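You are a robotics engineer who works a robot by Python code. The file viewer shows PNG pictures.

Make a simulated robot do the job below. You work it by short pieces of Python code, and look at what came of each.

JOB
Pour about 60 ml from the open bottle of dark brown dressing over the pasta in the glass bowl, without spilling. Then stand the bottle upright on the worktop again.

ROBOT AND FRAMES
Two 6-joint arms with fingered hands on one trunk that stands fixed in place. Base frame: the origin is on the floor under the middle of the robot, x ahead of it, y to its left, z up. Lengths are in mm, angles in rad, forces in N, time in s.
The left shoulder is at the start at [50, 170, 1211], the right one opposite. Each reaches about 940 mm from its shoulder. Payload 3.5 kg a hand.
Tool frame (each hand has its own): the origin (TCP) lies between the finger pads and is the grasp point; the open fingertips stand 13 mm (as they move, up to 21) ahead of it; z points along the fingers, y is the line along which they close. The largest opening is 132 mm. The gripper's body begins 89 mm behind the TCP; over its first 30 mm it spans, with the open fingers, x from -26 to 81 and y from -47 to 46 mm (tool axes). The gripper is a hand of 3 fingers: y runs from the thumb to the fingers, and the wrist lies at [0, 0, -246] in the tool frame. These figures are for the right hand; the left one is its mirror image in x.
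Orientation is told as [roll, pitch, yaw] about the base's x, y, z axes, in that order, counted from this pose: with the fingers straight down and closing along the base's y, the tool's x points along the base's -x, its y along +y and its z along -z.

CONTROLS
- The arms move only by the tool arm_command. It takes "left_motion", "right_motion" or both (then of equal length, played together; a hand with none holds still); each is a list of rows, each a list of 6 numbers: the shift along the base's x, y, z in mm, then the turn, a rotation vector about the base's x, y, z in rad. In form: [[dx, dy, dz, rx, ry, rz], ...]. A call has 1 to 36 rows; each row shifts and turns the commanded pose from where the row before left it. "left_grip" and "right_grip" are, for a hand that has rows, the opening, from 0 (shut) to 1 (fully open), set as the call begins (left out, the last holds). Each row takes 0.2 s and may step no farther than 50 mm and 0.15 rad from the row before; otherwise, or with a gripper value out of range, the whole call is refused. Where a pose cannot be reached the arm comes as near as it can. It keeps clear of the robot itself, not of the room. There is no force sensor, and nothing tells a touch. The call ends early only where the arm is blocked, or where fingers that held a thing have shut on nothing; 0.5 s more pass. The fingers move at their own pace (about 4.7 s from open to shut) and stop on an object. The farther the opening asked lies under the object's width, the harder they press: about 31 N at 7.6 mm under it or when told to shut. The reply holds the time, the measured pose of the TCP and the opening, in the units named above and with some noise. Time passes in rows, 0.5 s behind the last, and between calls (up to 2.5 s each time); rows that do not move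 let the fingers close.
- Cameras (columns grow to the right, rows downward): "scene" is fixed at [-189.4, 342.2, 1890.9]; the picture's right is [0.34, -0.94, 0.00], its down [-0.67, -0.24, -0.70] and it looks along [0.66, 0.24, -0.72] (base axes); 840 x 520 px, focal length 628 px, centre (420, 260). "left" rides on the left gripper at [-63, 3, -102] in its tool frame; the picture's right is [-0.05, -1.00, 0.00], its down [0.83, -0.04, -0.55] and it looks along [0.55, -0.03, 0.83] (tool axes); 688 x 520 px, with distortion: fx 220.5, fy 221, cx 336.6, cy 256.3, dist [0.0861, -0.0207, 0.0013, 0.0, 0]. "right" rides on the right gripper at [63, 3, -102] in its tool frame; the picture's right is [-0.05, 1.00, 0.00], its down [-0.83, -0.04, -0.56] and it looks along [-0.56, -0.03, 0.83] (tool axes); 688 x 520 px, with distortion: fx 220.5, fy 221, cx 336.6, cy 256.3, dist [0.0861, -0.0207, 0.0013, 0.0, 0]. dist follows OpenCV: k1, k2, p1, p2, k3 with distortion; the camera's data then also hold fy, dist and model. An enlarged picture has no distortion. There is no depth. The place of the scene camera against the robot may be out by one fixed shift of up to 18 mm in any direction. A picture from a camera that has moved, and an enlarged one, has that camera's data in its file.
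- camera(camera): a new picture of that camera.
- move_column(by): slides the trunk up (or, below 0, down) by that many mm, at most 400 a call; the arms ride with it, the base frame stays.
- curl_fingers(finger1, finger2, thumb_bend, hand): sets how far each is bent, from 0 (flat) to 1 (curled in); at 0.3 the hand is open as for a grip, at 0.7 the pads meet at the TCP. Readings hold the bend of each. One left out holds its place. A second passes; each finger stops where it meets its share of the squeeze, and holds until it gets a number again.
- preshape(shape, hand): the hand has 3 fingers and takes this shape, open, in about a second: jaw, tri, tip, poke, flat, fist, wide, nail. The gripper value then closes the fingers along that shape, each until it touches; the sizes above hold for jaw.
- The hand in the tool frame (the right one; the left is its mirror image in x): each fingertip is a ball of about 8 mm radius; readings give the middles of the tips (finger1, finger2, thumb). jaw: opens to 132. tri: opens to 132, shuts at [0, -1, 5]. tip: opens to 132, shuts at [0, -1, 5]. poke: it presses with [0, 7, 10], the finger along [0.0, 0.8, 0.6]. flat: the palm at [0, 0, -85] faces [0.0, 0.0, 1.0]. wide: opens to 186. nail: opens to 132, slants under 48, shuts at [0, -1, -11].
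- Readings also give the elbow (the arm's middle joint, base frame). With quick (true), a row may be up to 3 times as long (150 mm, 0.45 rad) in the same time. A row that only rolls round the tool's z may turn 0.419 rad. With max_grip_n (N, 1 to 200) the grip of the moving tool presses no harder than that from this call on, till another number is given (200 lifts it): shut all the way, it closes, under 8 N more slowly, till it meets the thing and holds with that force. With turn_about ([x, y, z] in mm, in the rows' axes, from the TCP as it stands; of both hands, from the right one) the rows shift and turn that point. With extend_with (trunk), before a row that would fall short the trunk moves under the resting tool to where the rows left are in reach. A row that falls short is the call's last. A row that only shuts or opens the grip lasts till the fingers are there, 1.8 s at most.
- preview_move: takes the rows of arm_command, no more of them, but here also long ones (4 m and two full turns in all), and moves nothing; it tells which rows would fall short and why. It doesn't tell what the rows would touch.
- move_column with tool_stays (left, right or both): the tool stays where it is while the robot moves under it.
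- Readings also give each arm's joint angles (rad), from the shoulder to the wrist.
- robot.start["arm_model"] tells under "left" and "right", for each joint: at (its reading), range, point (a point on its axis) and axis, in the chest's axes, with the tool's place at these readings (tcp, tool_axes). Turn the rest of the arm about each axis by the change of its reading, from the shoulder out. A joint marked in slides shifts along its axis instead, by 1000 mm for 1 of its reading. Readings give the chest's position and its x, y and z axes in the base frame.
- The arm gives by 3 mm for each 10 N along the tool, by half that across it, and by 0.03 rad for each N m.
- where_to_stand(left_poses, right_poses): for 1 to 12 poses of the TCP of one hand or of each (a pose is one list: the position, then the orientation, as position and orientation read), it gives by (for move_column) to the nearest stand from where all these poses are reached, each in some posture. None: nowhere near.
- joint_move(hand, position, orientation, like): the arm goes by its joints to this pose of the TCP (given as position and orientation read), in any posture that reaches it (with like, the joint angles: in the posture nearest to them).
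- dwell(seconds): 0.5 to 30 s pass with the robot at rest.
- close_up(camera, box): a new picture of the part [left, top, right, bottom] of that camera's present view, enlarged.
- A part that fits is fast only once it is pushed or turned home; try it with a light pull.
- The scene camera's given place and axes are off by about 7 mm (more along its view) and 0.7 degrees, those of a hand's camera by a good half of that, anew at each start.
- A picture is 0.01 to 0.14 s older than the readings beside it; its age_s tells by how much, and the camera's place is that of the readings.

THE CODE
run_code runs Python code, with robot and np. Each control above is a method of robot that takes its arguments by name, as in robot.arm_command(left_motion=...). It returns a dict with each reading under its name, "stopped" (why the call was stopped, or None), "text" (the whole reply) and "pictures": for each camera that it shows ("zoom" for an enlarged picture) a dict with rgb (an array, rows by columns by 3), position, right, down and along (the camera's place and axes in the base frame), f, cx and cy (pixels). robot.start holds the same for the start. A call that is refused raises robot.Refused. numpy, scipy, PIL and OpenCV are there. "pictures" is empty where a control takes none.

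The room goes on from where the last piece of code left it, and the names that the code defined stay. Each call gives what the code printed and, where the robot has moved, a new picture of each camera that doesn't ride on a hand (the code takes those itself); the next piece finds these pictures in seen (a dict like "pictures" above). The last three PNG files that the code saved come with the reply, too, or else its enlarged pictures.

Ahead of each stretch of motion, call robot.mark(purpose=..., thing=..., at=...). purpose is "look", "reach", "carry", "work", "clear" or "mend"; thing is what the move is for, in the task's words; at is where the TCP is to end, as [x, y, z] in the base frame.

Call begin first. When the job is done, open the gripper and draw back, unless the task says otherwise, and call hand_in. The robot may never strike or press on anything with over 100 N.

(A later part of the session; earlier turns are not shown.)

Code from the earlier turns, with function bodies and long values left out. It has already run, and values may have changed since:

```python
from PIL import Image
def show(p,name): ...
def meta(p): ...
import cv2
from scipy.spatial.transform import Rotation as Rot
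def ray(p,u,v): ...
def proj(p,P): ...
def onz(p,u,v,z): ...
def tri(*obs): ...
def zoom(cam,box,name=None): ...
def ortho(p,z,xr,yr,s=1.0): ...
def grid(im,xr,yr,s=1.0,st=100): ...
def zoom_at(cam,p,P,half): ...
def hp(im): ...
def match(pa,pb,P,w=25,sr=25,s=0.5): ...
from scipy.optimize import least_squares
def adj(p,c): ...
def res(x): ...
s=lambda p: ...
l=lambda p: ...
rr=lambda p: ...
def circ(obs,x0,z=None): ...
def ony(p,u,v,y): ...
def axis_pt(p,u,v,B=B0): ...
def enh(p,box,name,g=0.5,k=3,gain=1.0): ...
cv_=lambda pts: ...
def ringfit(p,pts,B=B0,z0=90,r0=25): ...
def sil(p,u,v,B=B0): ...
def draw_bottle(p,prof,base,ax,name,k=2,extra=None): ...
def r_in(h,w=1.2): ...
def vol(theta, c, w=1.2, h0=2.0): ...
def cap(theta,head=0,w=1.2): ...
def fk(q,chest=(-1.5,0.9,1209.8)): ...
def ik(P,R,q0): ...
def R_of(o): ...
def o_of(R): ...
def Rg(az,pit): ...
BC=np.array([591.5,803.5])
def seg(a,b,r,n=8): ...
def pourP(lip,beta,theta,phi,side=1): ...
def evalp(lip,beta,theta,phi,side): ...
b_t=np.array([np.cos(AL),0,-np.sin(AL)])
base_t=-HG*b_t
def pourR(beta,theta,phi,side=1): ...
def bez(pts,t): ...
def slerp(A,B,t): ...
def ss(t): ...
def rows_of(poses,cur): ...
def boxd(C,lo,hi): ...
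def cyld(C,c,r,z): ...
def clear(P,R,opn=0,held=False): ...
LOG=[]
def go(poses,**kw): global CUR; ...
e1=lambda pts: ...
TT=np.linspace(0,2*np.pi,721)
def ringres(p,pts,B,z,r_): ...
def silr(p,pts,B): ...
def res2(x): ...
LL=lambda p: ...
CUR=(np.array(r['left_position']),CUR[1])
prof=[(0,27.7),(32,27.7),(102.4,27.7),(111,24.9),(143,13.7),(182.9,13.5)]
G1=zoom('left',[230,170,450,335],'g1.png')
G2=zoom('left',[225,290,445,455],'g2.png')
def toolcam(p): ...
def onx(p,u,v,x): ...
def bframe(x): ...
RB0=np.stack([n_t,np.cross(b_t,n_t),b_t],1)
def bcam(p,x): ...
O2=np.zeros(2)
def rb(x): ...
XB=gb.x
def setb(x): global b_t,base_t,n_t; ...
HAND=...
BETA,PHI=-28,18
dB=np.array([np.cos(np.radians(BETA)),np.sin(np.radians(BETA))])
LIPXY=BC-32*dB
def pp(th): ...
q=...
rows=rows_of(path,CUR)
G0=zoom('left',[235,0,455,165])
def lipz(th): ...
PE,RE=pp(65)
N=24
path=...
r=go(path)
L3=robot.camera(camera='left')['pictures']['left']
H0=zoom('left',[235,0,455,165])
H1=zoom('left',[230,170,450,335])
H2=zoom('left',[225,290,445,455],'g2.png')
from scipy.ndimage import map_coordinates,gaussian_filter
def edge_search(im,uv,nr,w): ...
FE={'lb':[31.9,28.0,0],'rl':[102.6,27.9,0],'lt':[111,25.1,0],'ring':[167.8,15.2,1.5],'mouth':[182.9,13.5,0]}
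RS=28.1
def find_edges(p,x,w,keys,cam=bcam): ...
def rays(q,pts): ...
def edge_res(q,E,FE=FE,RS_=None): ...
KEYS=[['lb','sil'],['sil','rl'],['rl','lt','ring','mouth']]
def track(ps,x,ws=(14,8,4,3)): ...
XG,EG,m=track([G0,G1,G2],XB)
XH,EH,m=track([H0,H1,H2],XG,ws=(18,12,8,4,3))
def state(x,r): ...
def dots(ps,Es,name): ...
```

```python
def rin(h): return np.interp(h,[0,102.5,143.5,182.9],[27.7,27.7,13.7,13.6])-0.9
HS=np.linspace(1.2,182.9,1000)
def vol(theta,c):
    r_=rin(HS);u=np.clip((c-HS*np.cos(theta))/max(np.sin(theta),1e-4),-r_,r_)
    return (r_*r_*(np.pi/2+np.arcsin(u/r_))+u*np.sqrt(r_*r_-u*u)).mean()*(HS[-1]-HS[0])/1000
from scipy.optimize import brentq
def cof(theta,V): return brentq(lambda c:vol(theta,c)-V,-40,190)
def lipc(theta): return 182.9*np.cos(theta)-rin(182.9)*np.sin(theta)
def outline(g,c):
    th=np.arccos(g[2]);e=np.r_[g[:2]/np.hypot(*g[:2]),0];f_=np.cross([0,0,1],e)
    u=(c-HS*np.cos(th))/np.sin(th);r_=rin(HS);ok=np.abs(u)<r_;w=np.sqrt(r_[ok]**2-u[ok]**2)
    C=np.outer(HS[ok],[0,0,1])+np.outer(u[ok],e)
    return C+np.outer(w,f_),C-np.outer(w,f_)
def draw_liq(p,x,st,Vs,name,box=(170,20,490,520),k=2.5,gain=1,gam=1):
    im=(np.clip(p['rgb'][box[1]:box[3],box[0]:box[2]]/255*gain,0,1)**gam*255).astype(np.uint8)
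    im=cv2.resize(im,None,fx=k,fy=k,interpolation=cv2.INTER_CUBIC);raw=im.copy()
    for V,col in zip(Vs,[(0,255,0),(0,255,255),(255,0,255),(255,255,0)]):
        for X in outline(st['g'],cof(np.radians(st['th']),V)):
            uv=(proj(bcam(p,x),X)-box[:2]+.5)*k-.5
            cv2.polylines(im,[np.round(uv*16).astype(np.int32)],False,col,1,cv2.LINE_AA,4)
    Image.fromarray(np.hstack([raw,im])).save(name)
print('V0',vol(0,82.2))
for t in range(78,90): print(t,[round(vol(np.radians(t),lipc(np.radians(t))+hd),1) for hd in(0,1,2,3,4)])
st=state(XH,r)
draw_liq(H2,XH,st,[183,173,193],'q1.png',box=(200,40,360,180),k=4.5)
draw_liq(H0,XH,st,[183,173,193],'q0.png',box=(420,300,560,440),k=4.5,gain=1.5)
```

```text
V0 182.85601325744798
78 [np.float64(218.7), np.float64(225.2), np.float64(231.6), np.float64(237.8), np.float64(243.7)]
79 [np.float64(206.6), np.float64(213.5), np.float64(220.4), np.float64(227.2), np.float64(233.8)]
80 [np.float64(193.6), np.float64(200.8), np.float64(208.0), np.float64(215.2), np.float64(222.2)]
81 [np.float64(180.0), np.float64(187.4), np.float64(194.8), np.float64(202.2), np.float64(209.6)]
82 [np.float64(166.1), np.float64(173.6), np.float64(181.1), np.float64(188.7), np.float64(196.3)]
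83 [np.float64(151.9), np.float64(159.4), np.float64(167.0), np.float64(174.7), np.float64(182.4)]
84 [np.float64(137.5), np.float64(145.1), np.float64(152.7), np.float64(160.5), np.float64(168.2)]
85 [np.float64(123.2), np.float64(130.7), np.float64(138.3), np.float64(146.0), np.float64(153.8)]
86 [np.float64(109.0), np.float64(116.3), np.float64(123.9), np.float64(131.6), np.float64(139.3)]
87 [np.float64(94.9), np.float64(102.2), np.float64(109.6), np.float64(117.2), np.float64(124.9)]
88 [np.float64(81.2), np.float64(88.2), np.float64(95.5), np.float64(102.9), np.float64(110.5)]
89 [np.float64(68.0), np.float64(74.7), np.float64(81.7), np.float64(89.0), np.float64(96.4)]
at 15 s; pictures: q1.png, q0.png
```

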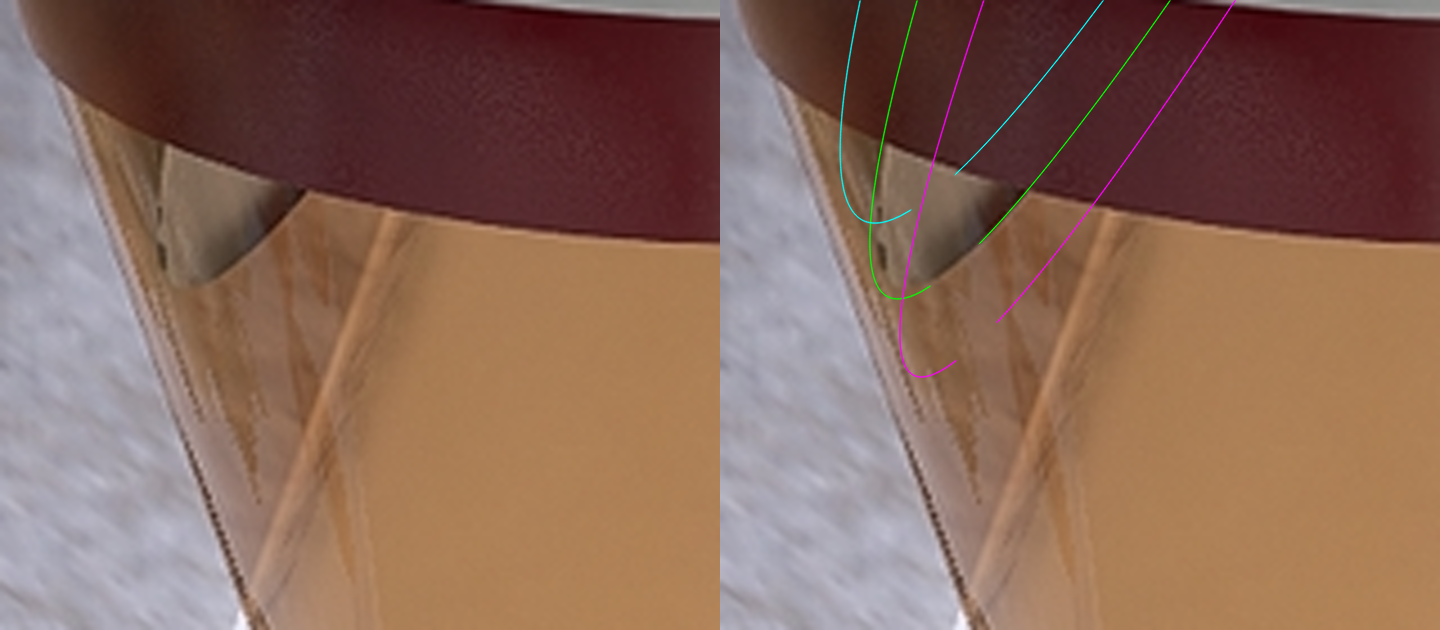

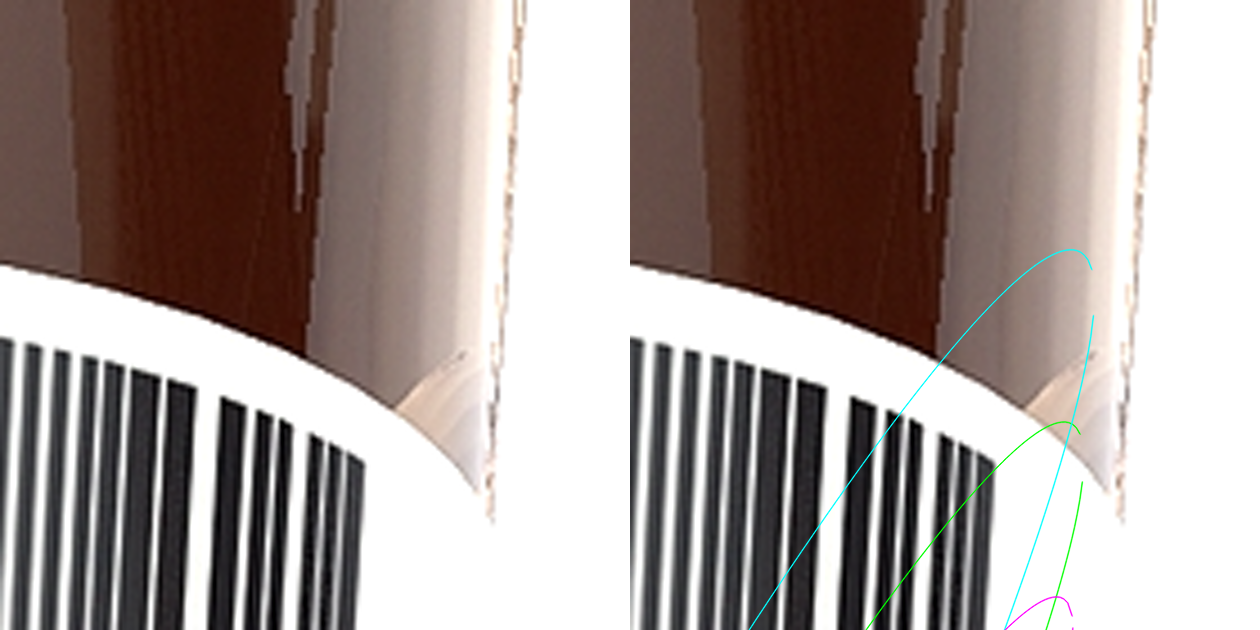

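```python
setb(XH)
def tiltpath(ths,cur_th):
    # blend out the small offset between the present command and the nominal pour curve
    P0,R0_=pp(cur_th);dP=CUR[0]-P0;dR=Rot.from_matrix(CUR[1]@R0_.T).as_rotvec();o=[]
    for i,t in enumerate(ths):
        P,R=pp(t);w=1-ss((i+1)/len(ths));o.append((P+w*dP,Rot.from_rotvec(w*dR).as_matrix()@R))
    return o
thc=np.degrees(np.arccos((CUR[1]@b_t)[2]));print(thc)
path=tiltpath([thc+(79.3-thc)*ss(t) for t in np.arange(1,10)/9],thc)
print([clear(P,R,held=True)['glass'] for P,R in path])
robot.mark(purpose='work',thing='pour dressing over the pasta in the glass bowl',at=[float(x) for x in path[-1][0]])
r=go(path)
def shots(): return [zoom('left',[235,0,455,165]),zoom('left',[230,170,450,335]),zoom('left',[215,285,455,466])]
J=shots();XJ,EJ,m=track(J,XH);st=state(XJ,r);print(XJ,m,st)
draw_liq(J[2],XJ,st,[182,162],'q1.png',box=(190,50,490,520),k=2.3)
draw_liq(J[0],XJ,st,[182,162],'q0.png',box=(160,40,560,440),k=1.8,gain=1.5)
ZS=zoom('scene',[200,190,420,330],'z0.png')
```

```text
64.56831028436521
[15, 15, 16, 16, 16, 15, 15, 15, 15]
t 16.8 stopped None pos [474.9, 867.1, 1063.8] err [ 2.369 -0.049  0.275] [-0.006 -0.002 -0.006] open 47.5 q [0.85, 1.478, 0.0, 0.202, -1.11, -0.693, -1.855] chest [-1.2, 1.3, 1209.8]
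[-72.606  -0.387  35.222  -0.005   0.025  -0.011] 0.07236729265891512 {'th': np.float64(79.18569452611287), 'az': np.float64(-28.10439483031938), 'base': array([ 404.588,  904.276, 1050.14 ]), 'lip': array([ 565.209,  818.496, 1071.687]), 'g': array([ 0.308, -0.933,  0.188])}
at 17 s; pictures: scene, q1.png, q0.png, z0.png
```

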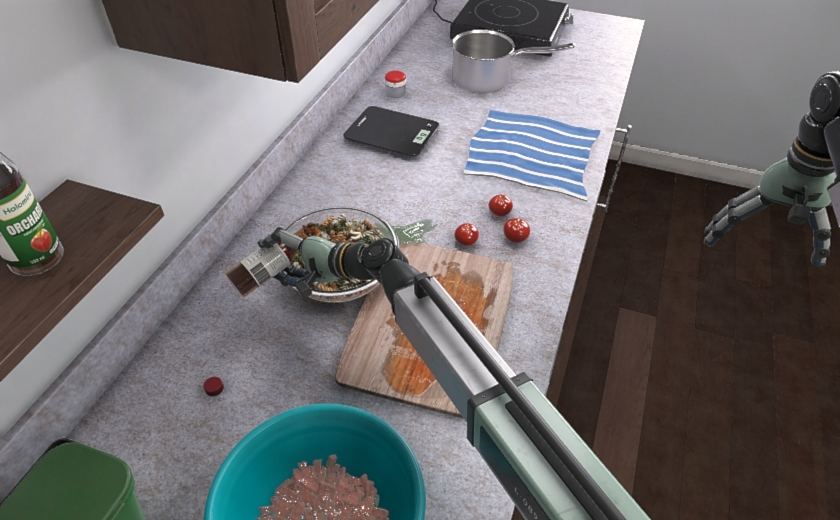

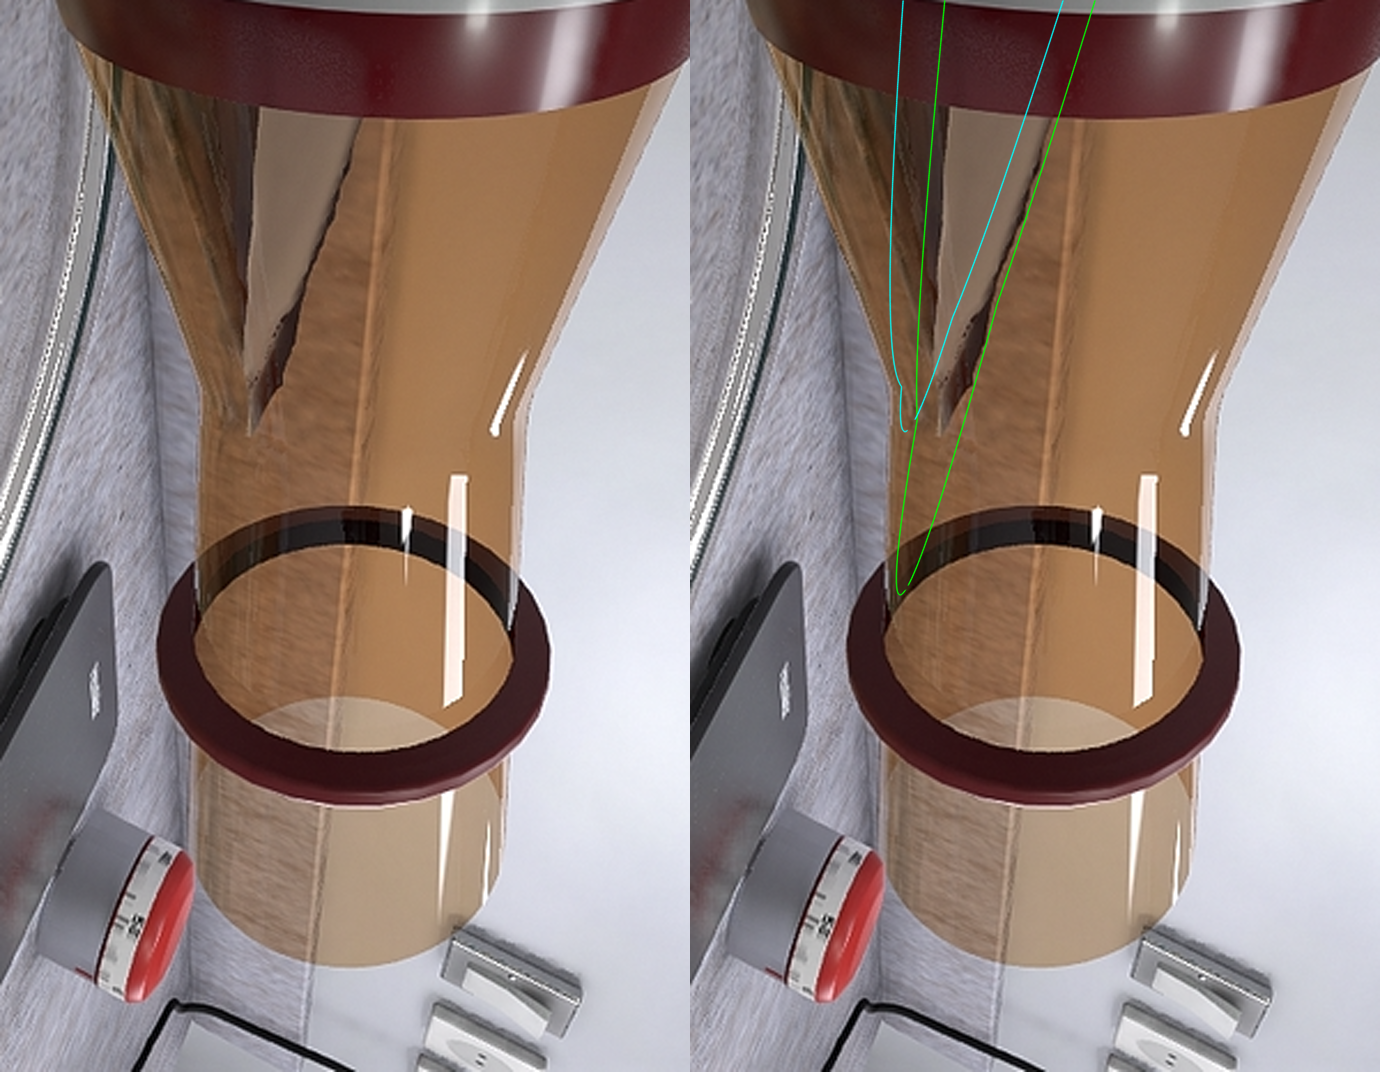

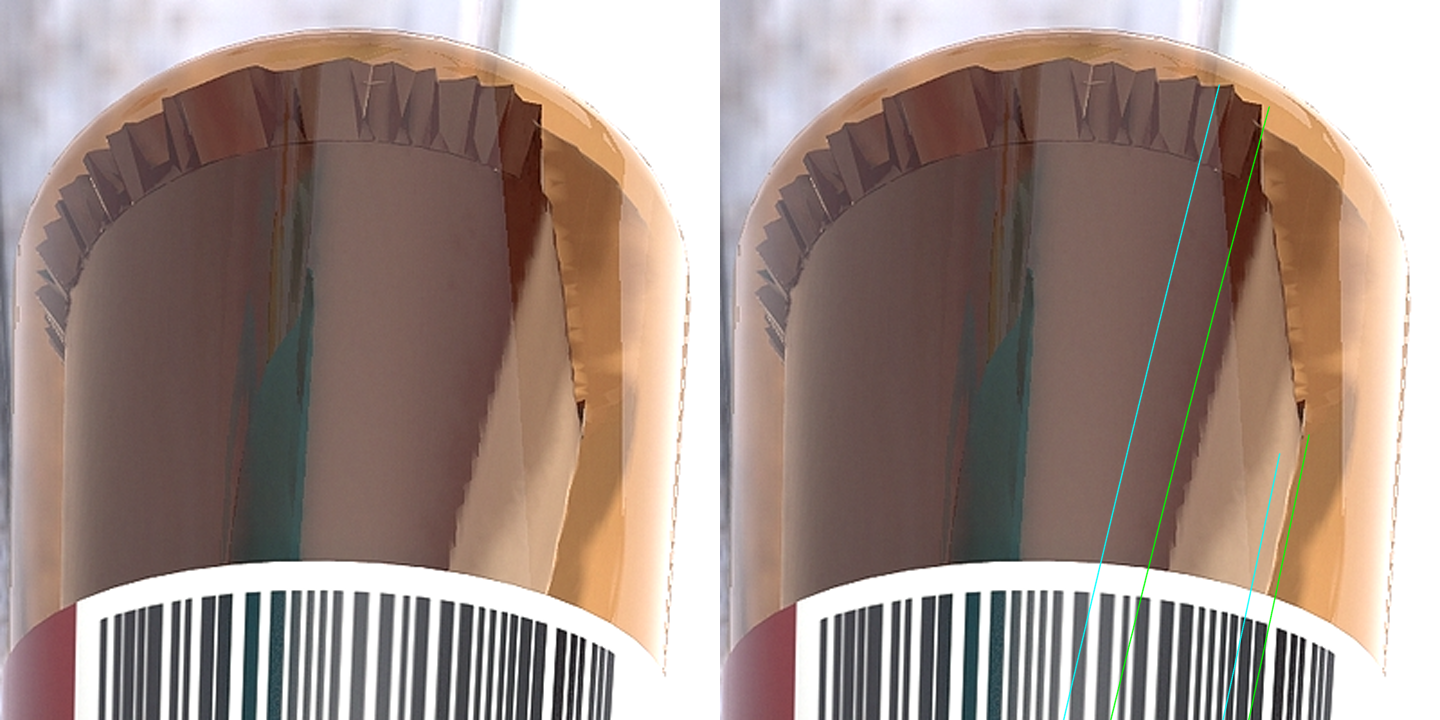

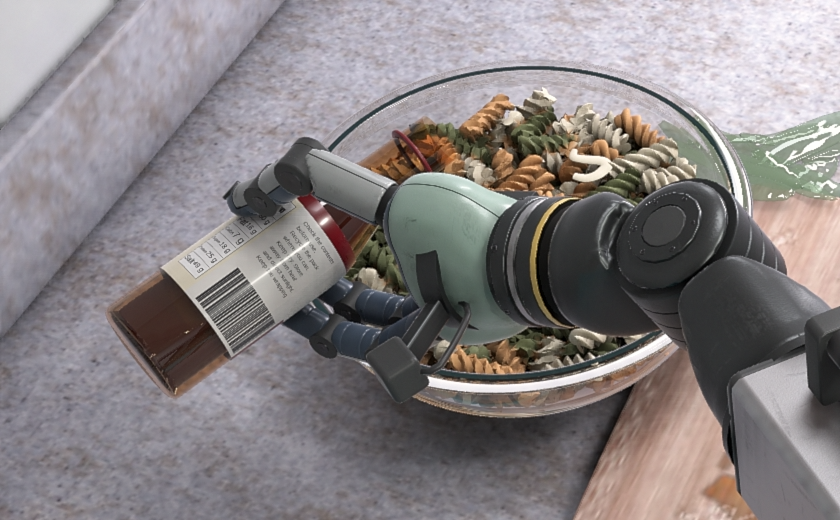

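```python
def fitV(items,x,st,free_tilt=False,inset=None):
    th=np.radians(st['th']);g=st['g']
    def fn(y):
        c=cof(th,y[0]);e=[]
        for p,pts in items:
            q=bcam(p,x);d=rays(q,np.array(pts,float));t=(c-q['position']@g)/(d@g);X=q['position']+d*t[:,None]
            e+=list(np.hypot(X[:,0],X[:,1])-(rin(X[:,2])-(y[1] if inset is None else inset)))
        return np.array(e)
    best=min((least_squares(fn,[v,2.]) for v in(100,120,140,160,180,200)),key=lambda o:o.cost+1e-3*(o.x[1]-2)**2)
    return best.x,best.fun.round(2)
c1=lambda pts:[(190+x/2.3,50+y/2.3) for x,y in pts];c0=lambda pts:[(160+x/1.8,40+y/1.8) for x,y in pts]
print(fitV([(J[2],c1([(260,110),(255,200),(249,280),(363,120),(338,200),(314,270)]))],XJ,st))
print(fitV([(J[0],c0([(449,560),(480,440),(505,340),(535,230),(549,590),(565,520),(580,450)]))],XJ,st))
J2=shots();print(robot.camera(camera='left').get('time'))
draw_liq(J2[2],XJ,st,[182],'q1.png',box=(190,50,490,520),k=2.3)
```

```text
(array([184.016,   3.005]), array([ 0.43, -0.24, -0.21, -0.22,  0.21,  0.04]))
(array([183.537,   2.779]), array([-0.28, -0.16,  0.18,  0.26, -0.51,  0.1 ,  0.41]))
None
at 17 s; pictures: q1.png
```

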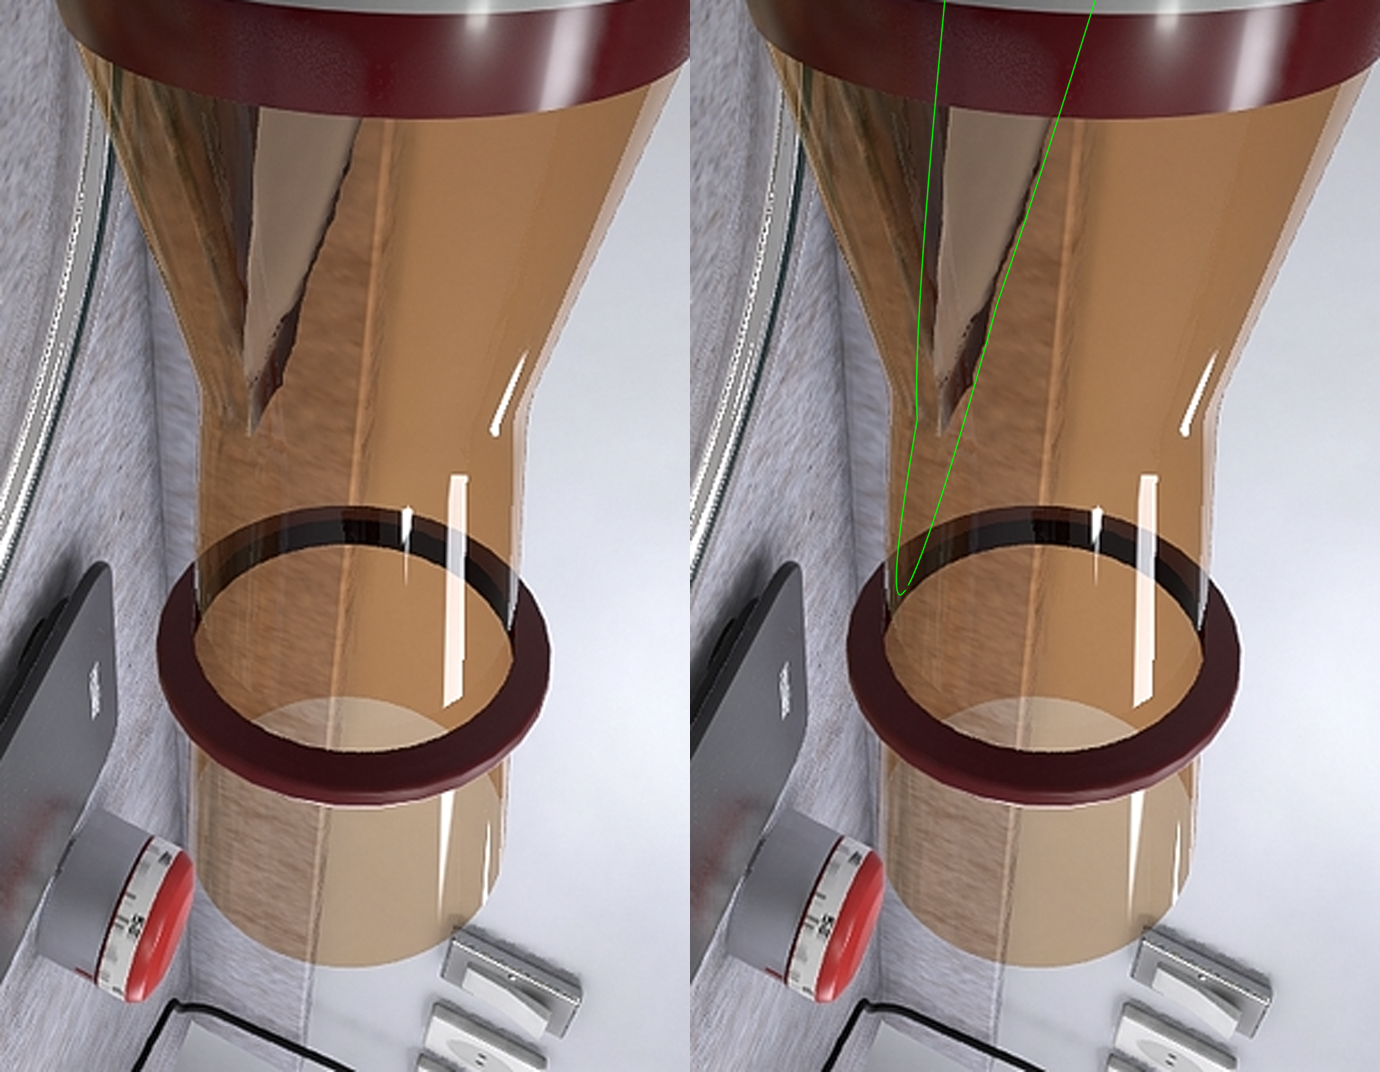

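```python
import time
INS=2.9
def edgepts(g,c,hs):
    th=np.arccos(g[2]);e=np.r_[g[:2]/np.hypot(*g[:2]),0];f_=np.cross([0,0,1],e);f_*=np.sign(f_[0])
    u=(c-hs*np.cos(th))/np.sin(th);r_=rin(hs)-INS;w=np.sqrt(np.maximum(r_**2-u**2,0))
    C=np.outer(hs,[0,0,1])+np.outer(u,e);return C+np.outer(w,f_),C-np.outer(w,f_)
def autoV(p,x,st,hs,lo=95,hi=195):
    th=np.radians(st['th']);q=bcam(p,x);im=gaussian_filter(p['rgb'].astype(float).mean(2),1.0)
    cs=np.arange(cof(th,lo),cof(th,hi),0.07);sc=[]
    for c in cs:
        uv=proj(q,edgepts(st['g'],c,hs)[0])
        sc.append(np.median(map_coordinates(im,[uv[:,1],uv[:,0]+2],order=1)-map_coordinates(im,[uv[:,1],uv[:,0]-2],order=1)))
    i=int(np.argmax(gaussian_filter(np.array(sc),2)));return round(vol(th,cs[i]),1),round(sc[i],1)
HB=np.linspace(11,28,25);HT=np.linspace(114,130,25)
t0=time.time();print(autoV(J[0],XJ,st,HB),autoV(J[2],XJ,st,HT),time.time()-t0)
def outline(g,c): return edgepts(g,c,HS[::10])
setb(XJ)
def tilt_by(degs):
    # further tilt about the level axis across the bottle, through the TCP
    b=CUR[1]@b_t;a=np.cross([0,0,1],b);a/=np.linalg.norm(a)
    return [(CUR[0].copy(),Rot.from_rotvec(a*np.radians(d)).as_matrix()@CUR[1]) for d in degs]
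path=tilt_by([(85.0-st['th'])*ss(t) for t in np.arange(1,9)/8]);print([clear(P,R,held=True)['glass'] for P,R in path])
robot.mark(purpose='work',thing='pour dressing over the pasta in the glass bowl',at=[float(x) for x in path[-1][0]])
r=go(path)
K=shots();LK=robot.camera(camera='left');print(LK['text']);show(LK['pictures']['left'],'l1.png')
XK,EK,m=track(K,XJ,ws=(6,3));st=state(XK,r);print(XK,m,st)
print(autoV(K[0],XK,st,HB),autoV(K[2],XK,st,HT))
draw_liq(K[2],XK,st,[154,124],'q1.png',box=(190,50,490,520),k=2.3)
draw_liq(K[0],XK,st,[154,124],'q0.png',box=(160,40,560,440),k=1.8,gain=1.5)
```

```text
(np.float64(183.9), np.float64(24.9)) (np.float64(182.4), np.float64(61.4)) 0.05391263961791992
[14, 14, 14, 13, 13, 12, 11, 11]
t 19.5 stopped None pos [473.7, 867.0, 1062.8] err [ 1.169 -0.149 -0.725] [-0.006 -0.004 -0.004] open 47.5 q [0.838, 1.461, 0.0, 0.204, -1.215, -0.712, -1.847] chest [-1.3, 1.3, 1209.8]
taken
[-72.693  -0.501  34.958  -0.004   0.022  -0.01 ] 0.06618098923350835 {'th': np.float64(85.01987862289921), 'az': np.float64(-27.8910156651146), 'base': array([ 402.421,  904.362, 1057.323]), 'lip': array([ 564.463,  818.598, 1060.249]), 'g': array([ 0.312, -0.946,  0.087])}
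(np.float64(178.0), np.float64(26.4)) (np.float64(171.4), np.float64(49.3))
at 23 s; pictures: scene, l1.png, q1.png, q0.png
```

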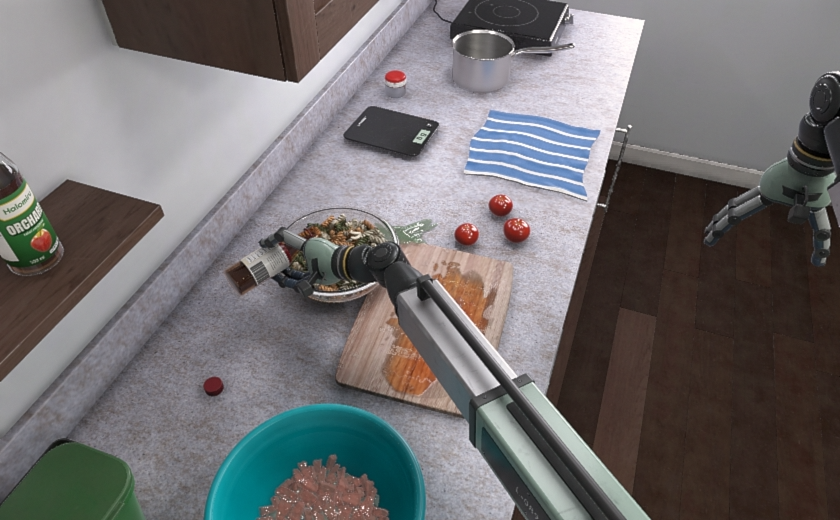

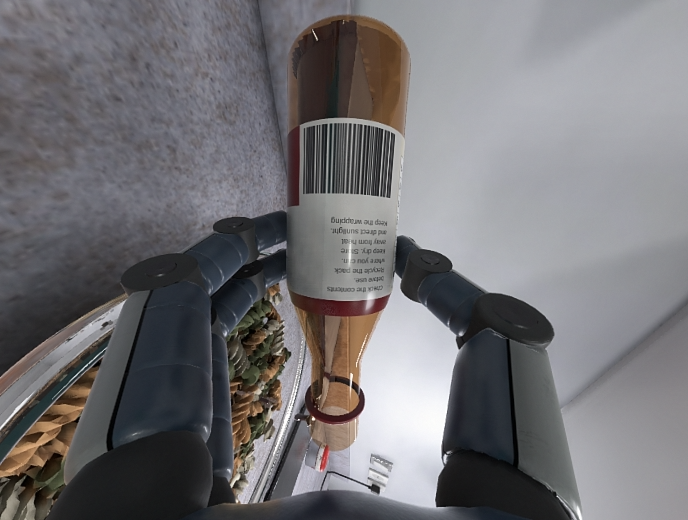

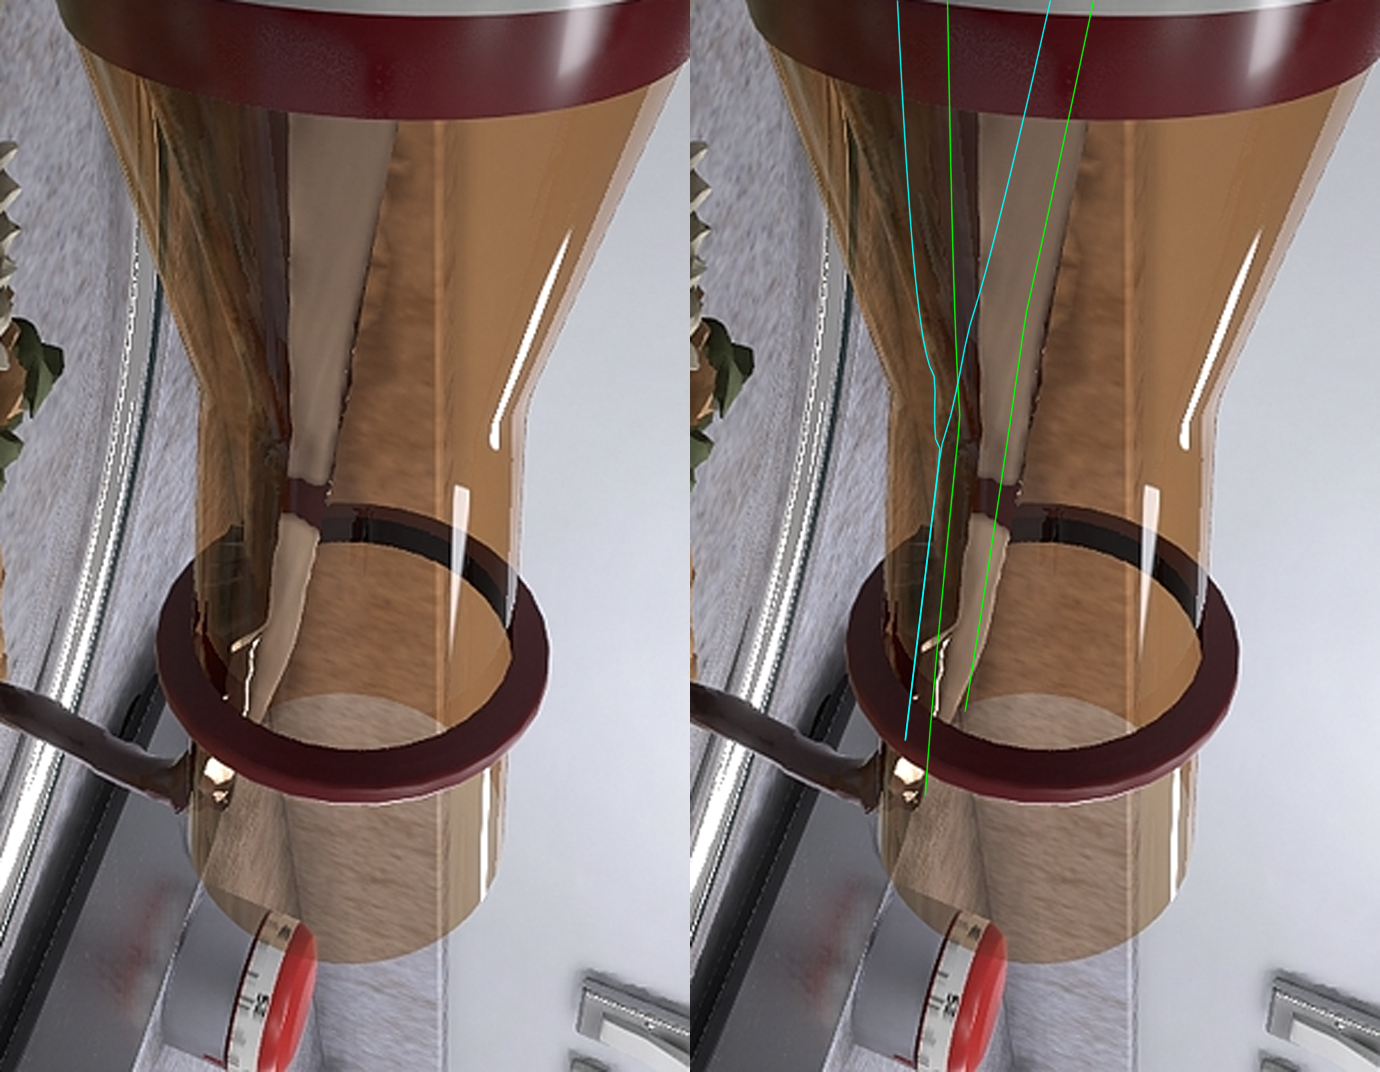

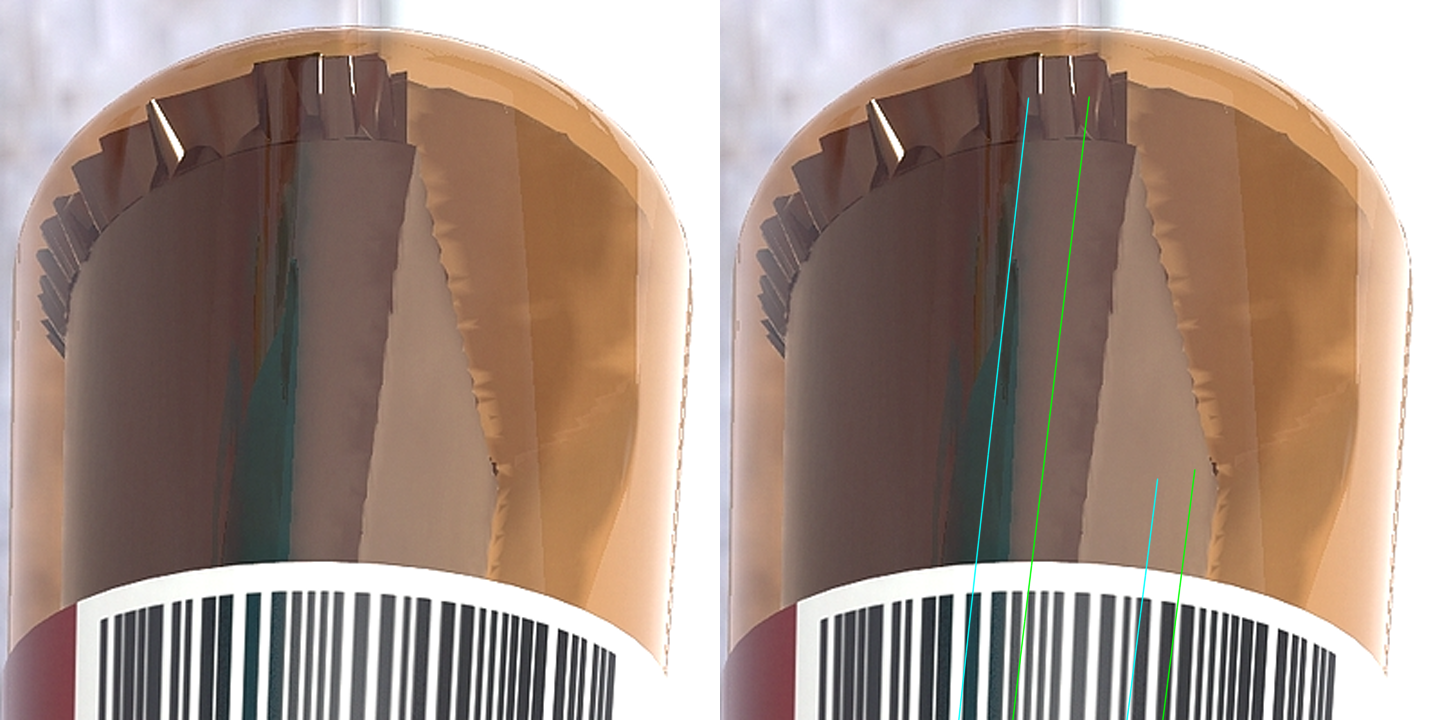

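```python
T0=time.time();HIST=[];PIC=[]
def read(i,lo,hi):
    if i%2==0: p=zoom('left',[215,285,455,466]);V,sc=autoV(p,XK,st,HT,lo,hi);V+=1.3
    else: p=zoom('left',[235,0,455,165]);V,sc=autoV(p,XK,st,HB,lo,hi)
    HIST.append((round(time.time()-T0,2),i%2,float(V),float(sc),round(float(st['th']),2)));PIC.append((p,st));return V,sc
V,sc=read(0,115,180)
tgt=87.4 if V>150 else 86.6 if V>138 else 85.6
r=go(tilt_by([(tgt-st['th'])*ss(t) for t in np.arange(1,10)/9]));st=state(XK,r)
V,sc=read(0,105,V+3);bad=0;i=0
while V>127.0 and i<40 and bad<2:
    i+=1
    if i%4==0:
        r=robot.dwell(seconds=0.5);HIST.append(('t',r['time'],round(float(state(XK,r)['th']),2)))
    v,sc=read(i,V-12,V+5)
    if sc>10: V=v;bad=0
    else: bad+=1
th0=st['th']
back=[(P+[0,0,2*(k+1)/8],R) for k,(P,R) in enumerate(tilt_by([-2.5,-5.2,-7.0,-7.9,-8.2]))]
r=go(back)
for h in HIST:print(h)
M=shots();XM,EM,m=track(M,XK,ws=(6,3));st=state(XM,r);print(XM,m,st)
print(autoV(M[0],XM,st,HB),autoV(M[2],XM,st,np.linspace(113,120,12)))
draw_liq(M[2],XM,st,[124],'q1.png',box=(190,50,490,520),k=2.3)
draw_liq(M[0],XM,st,[124],'q0.png',box=(160,40,560,440),k=1.8,gain=1.5)
ZS=zoom('scene',[200,190,420,330],'z0.png')
```

```text
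t 28.2 stopped None pos [473.4, 866.5, 1063.1] err [ 0.869 -0.649 -0.425] [-0.006 -0.004 -0.006] open 47.5 q [0.833, 1.456, 0.0, 0.206, -1.25, -0.723, -1.848] chest [-1.3, 1.2, 1209.8]
t 40.1 stopped None pos [472.2, 866.9, 1064.9] err [-0.331 -0.249  0.125] [-0.003 -0.    -0.005] open 47.5 q [0.85, 1.478, 0.0, 0.202, -1.114, -0.691, -1.854] chest [-1.3, 1.2, 1209.8]
(21.45, 0, 161.60000000000002, 49.3, 85.02)
(44.48, 0, 153.3, 39.3, 87.43)
(50.1, 1, 151.4, 34.0, 87.43)
(55.63, 0, 146.8, 46.4, 87.43)
(61.65, 1, 144.8, 45.4, 87.43)
('t', 31.6, 87.48)
(72.17, 0, 137.4, 43.7, 87.43)
(78.65, 1, 137.5, 40.8, 87.43)
(85.23, 0, 133.4, 31.4, 87.43)
(90.98, 1, 132.9, 37.6, 87.43)
('t', 35.0, 87.48)
(104.17, 0, 129.9, 36.7, 87.43)
(109.6, 1, 130.5, 41.7, 87.43)
(115.01, 0, 128.5, 42.7, 87.43)
(121.82, 1, 129.0, 43.6, 87.43)
('t', 38.4, 87.48)
(135.4, 0, 127.0, 42.6, 87.43)
[-72.656  -0.421  35.061  -0.005   0.023  -0.01 ] 0.06336353078037316 {'th': np.float64(79.40053666650097), 'az': np.float64(-27.953377365440243), 'base': array([ 401.765,  903.907, 1051.571]), 'lip': array([ 562.681,  818.514, 1072.436]), 'g': array([ 0.307, -0.934,  0.184])}
(np.float64(124.6), np.float64(37.5)) (np.float64(170.1), np.float64(10.0))
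at 41 s; pictures: scene, q1.png, q0.png, z0.png
```

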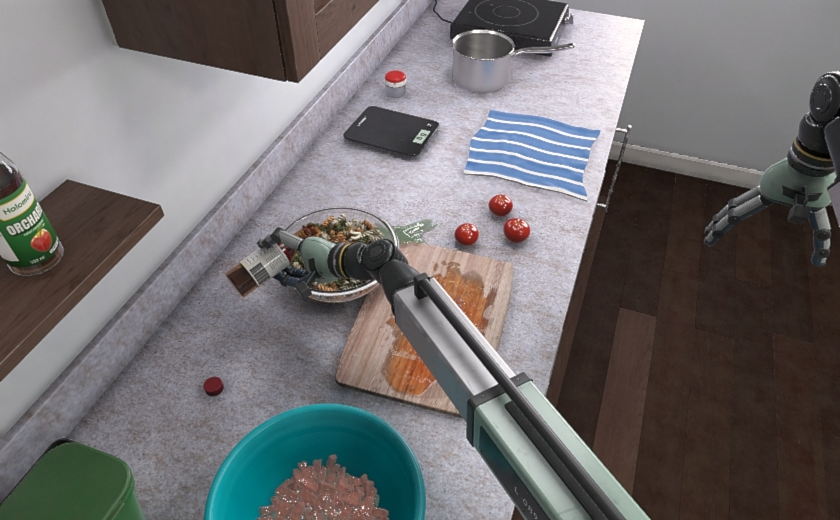

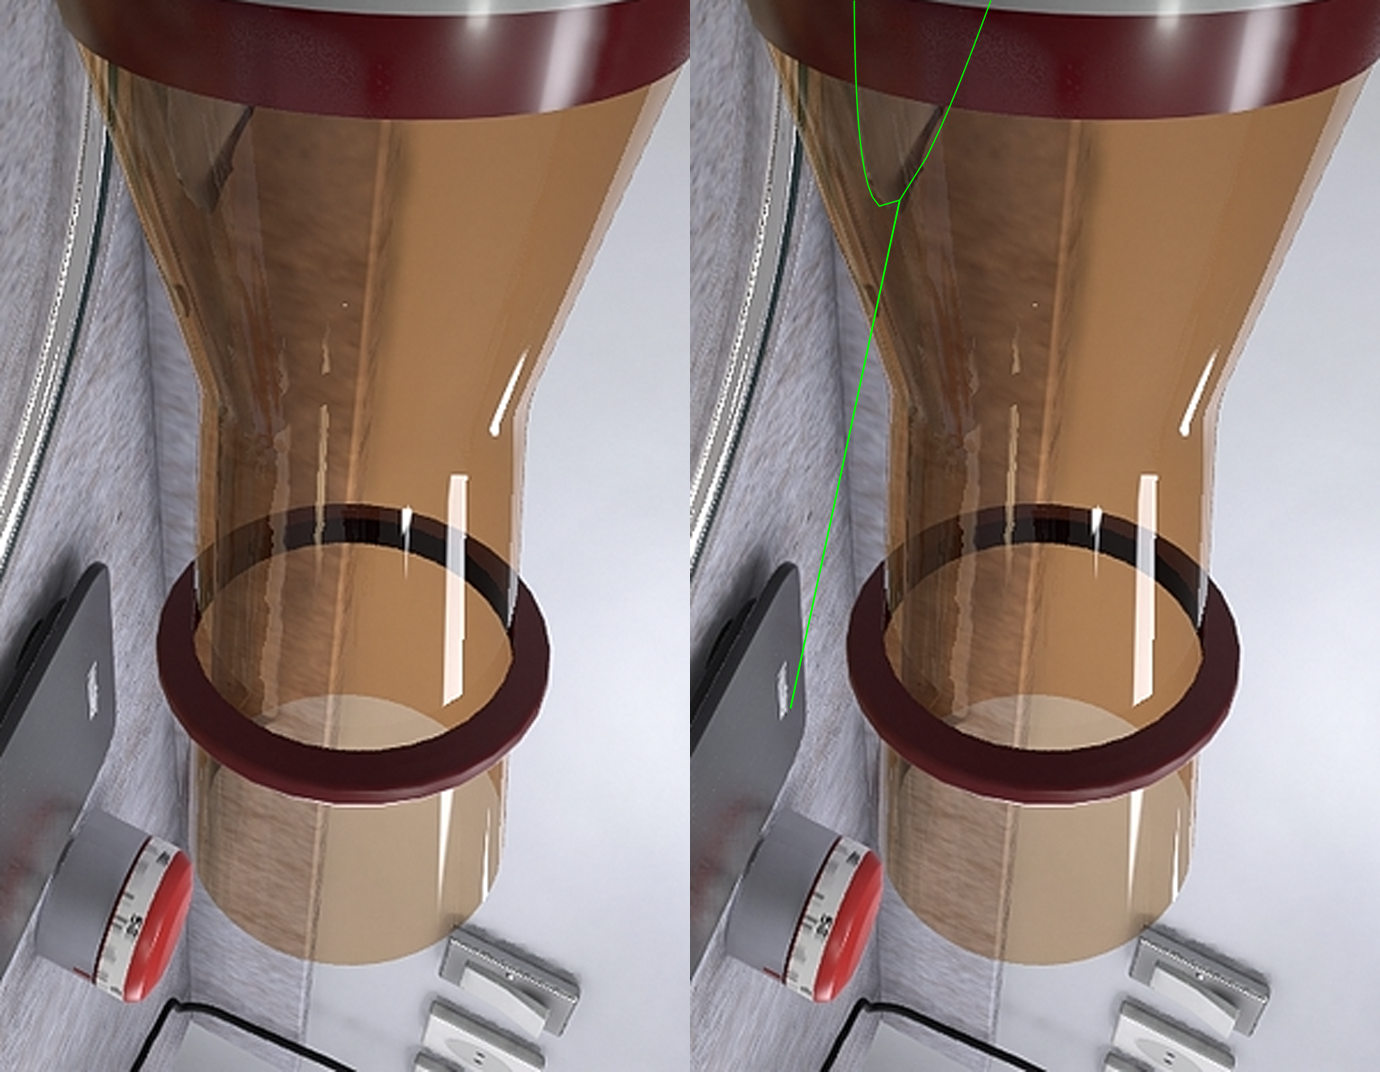

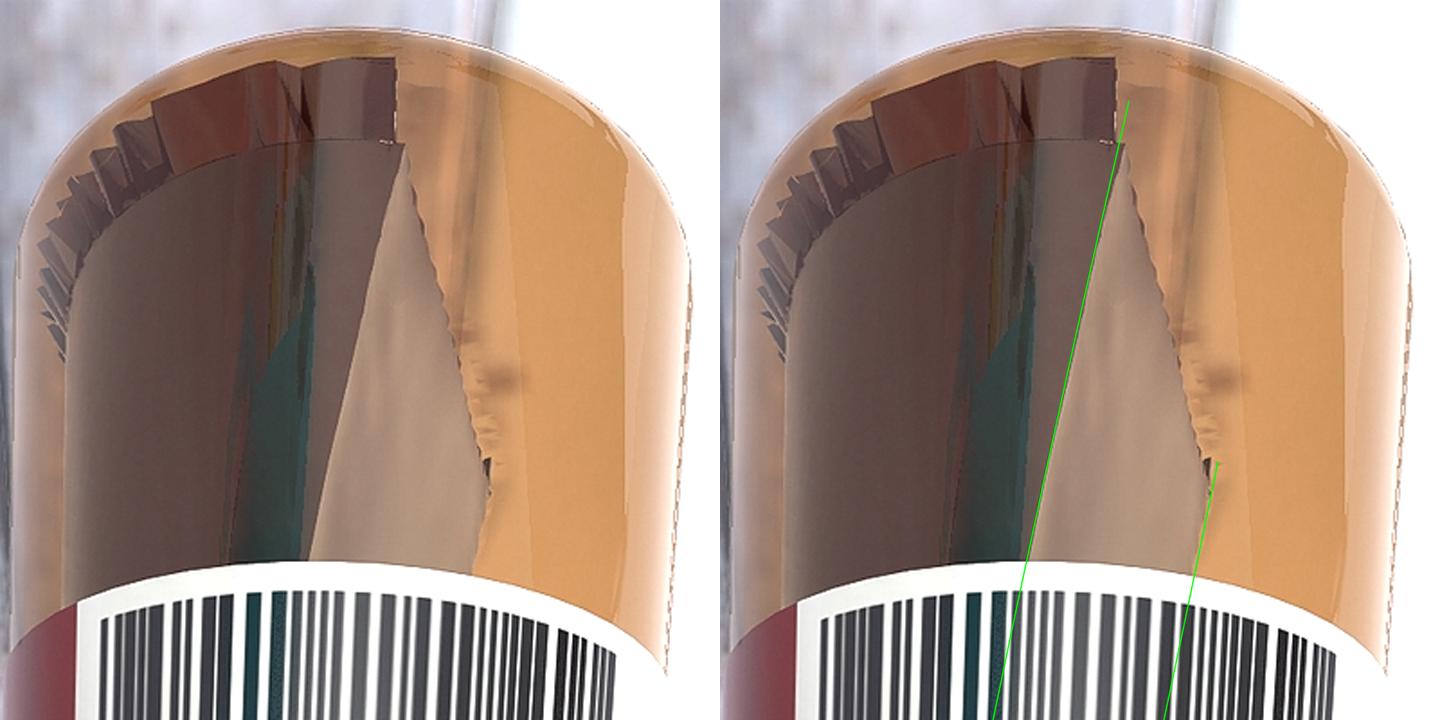

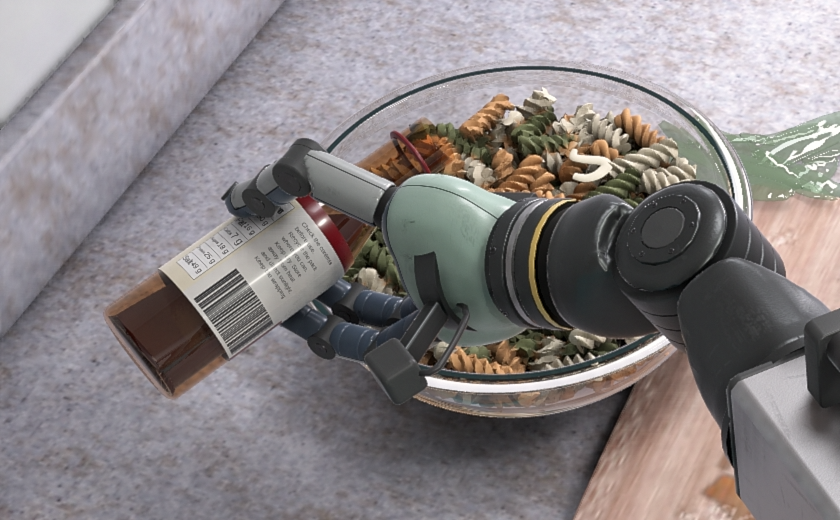

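```python
def vol2(theta,c,ins,b,scale=1):
    h=np.linspace(b,182.9,1000);r_=rin(h)*scale-ins;u=np.clip((c-h*np.cos(theta))/max(np.sin(theta),1e-4),-r_,r_)
    return (r_*r_*(np.pi/2+np.arcsin(u/r_))+u*np.sqrt(r_*r_-u*u)).mean()*(h[-1]-h[0])/1000
obs=[(0,82.2)]+[(np.radians(t),cof(np.radians(t),V)) for t,V in((64.35,181),(79.19,183.5),(79.40,124.3))]
for ins,b,sc in((0,1.2,1),(0,3,1),(1,2,1),(2,3,1),(2.9,4,1),(2.9,7,1),(0,4,0.89)):
    v=[vol2(t,c,ins,b,sc) for t,c in obs];print(ins,b,sc,np.round(v,1),'poured',round(v[2]-v[3],1))
print(silr(bcam(M[0],XM),c0([(64,400),(63,550),(13,400),(10,560)]),O2))
print(least_squares(lambda h:ringres(bcam(M[0],XM),c0([(180,175),(260,148),(350,140)]),O2,h[0],24),[6.]).x)
ims=[p['rgb'][:, 100:500] for p,_ in (PIC[1],PIC[5],PIC[-1])];Image.fromarray(np.hstack(ims)).save('seq.png')
N2=zoom('left',[255,350,400,460],'n2.png')
N3=zoom('scene',[215,240,300,300],'n3.png')
```

```text
0 1.2 1 [182.9 181.  183.5 124.3] poured 59.2
0 3 1 [178.6 176.9 179.8 121.4] poured 58.5
1 2 1 [167.6 166.4 169.2 113.4] poured 55.8
2 3 1 [152.9 152.1 155.3 102.8] poured 52.4
2.9 4 1 [140.3 139.8 143.2  93.7] poured 49.5
2.9 7 1 [135.1 134.4 138.2  89.8] poured 48.4
0 4 0.89 [139.7 139.4 144.   93.7] poured 50.3
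[[ 9.586 23.485]
 [21.112 23.381]
 [10.674 27.566]
 [22.846 27.671]]
[3.951]
at 41 s; pictures: seq.png, n2.png, n3.png
```

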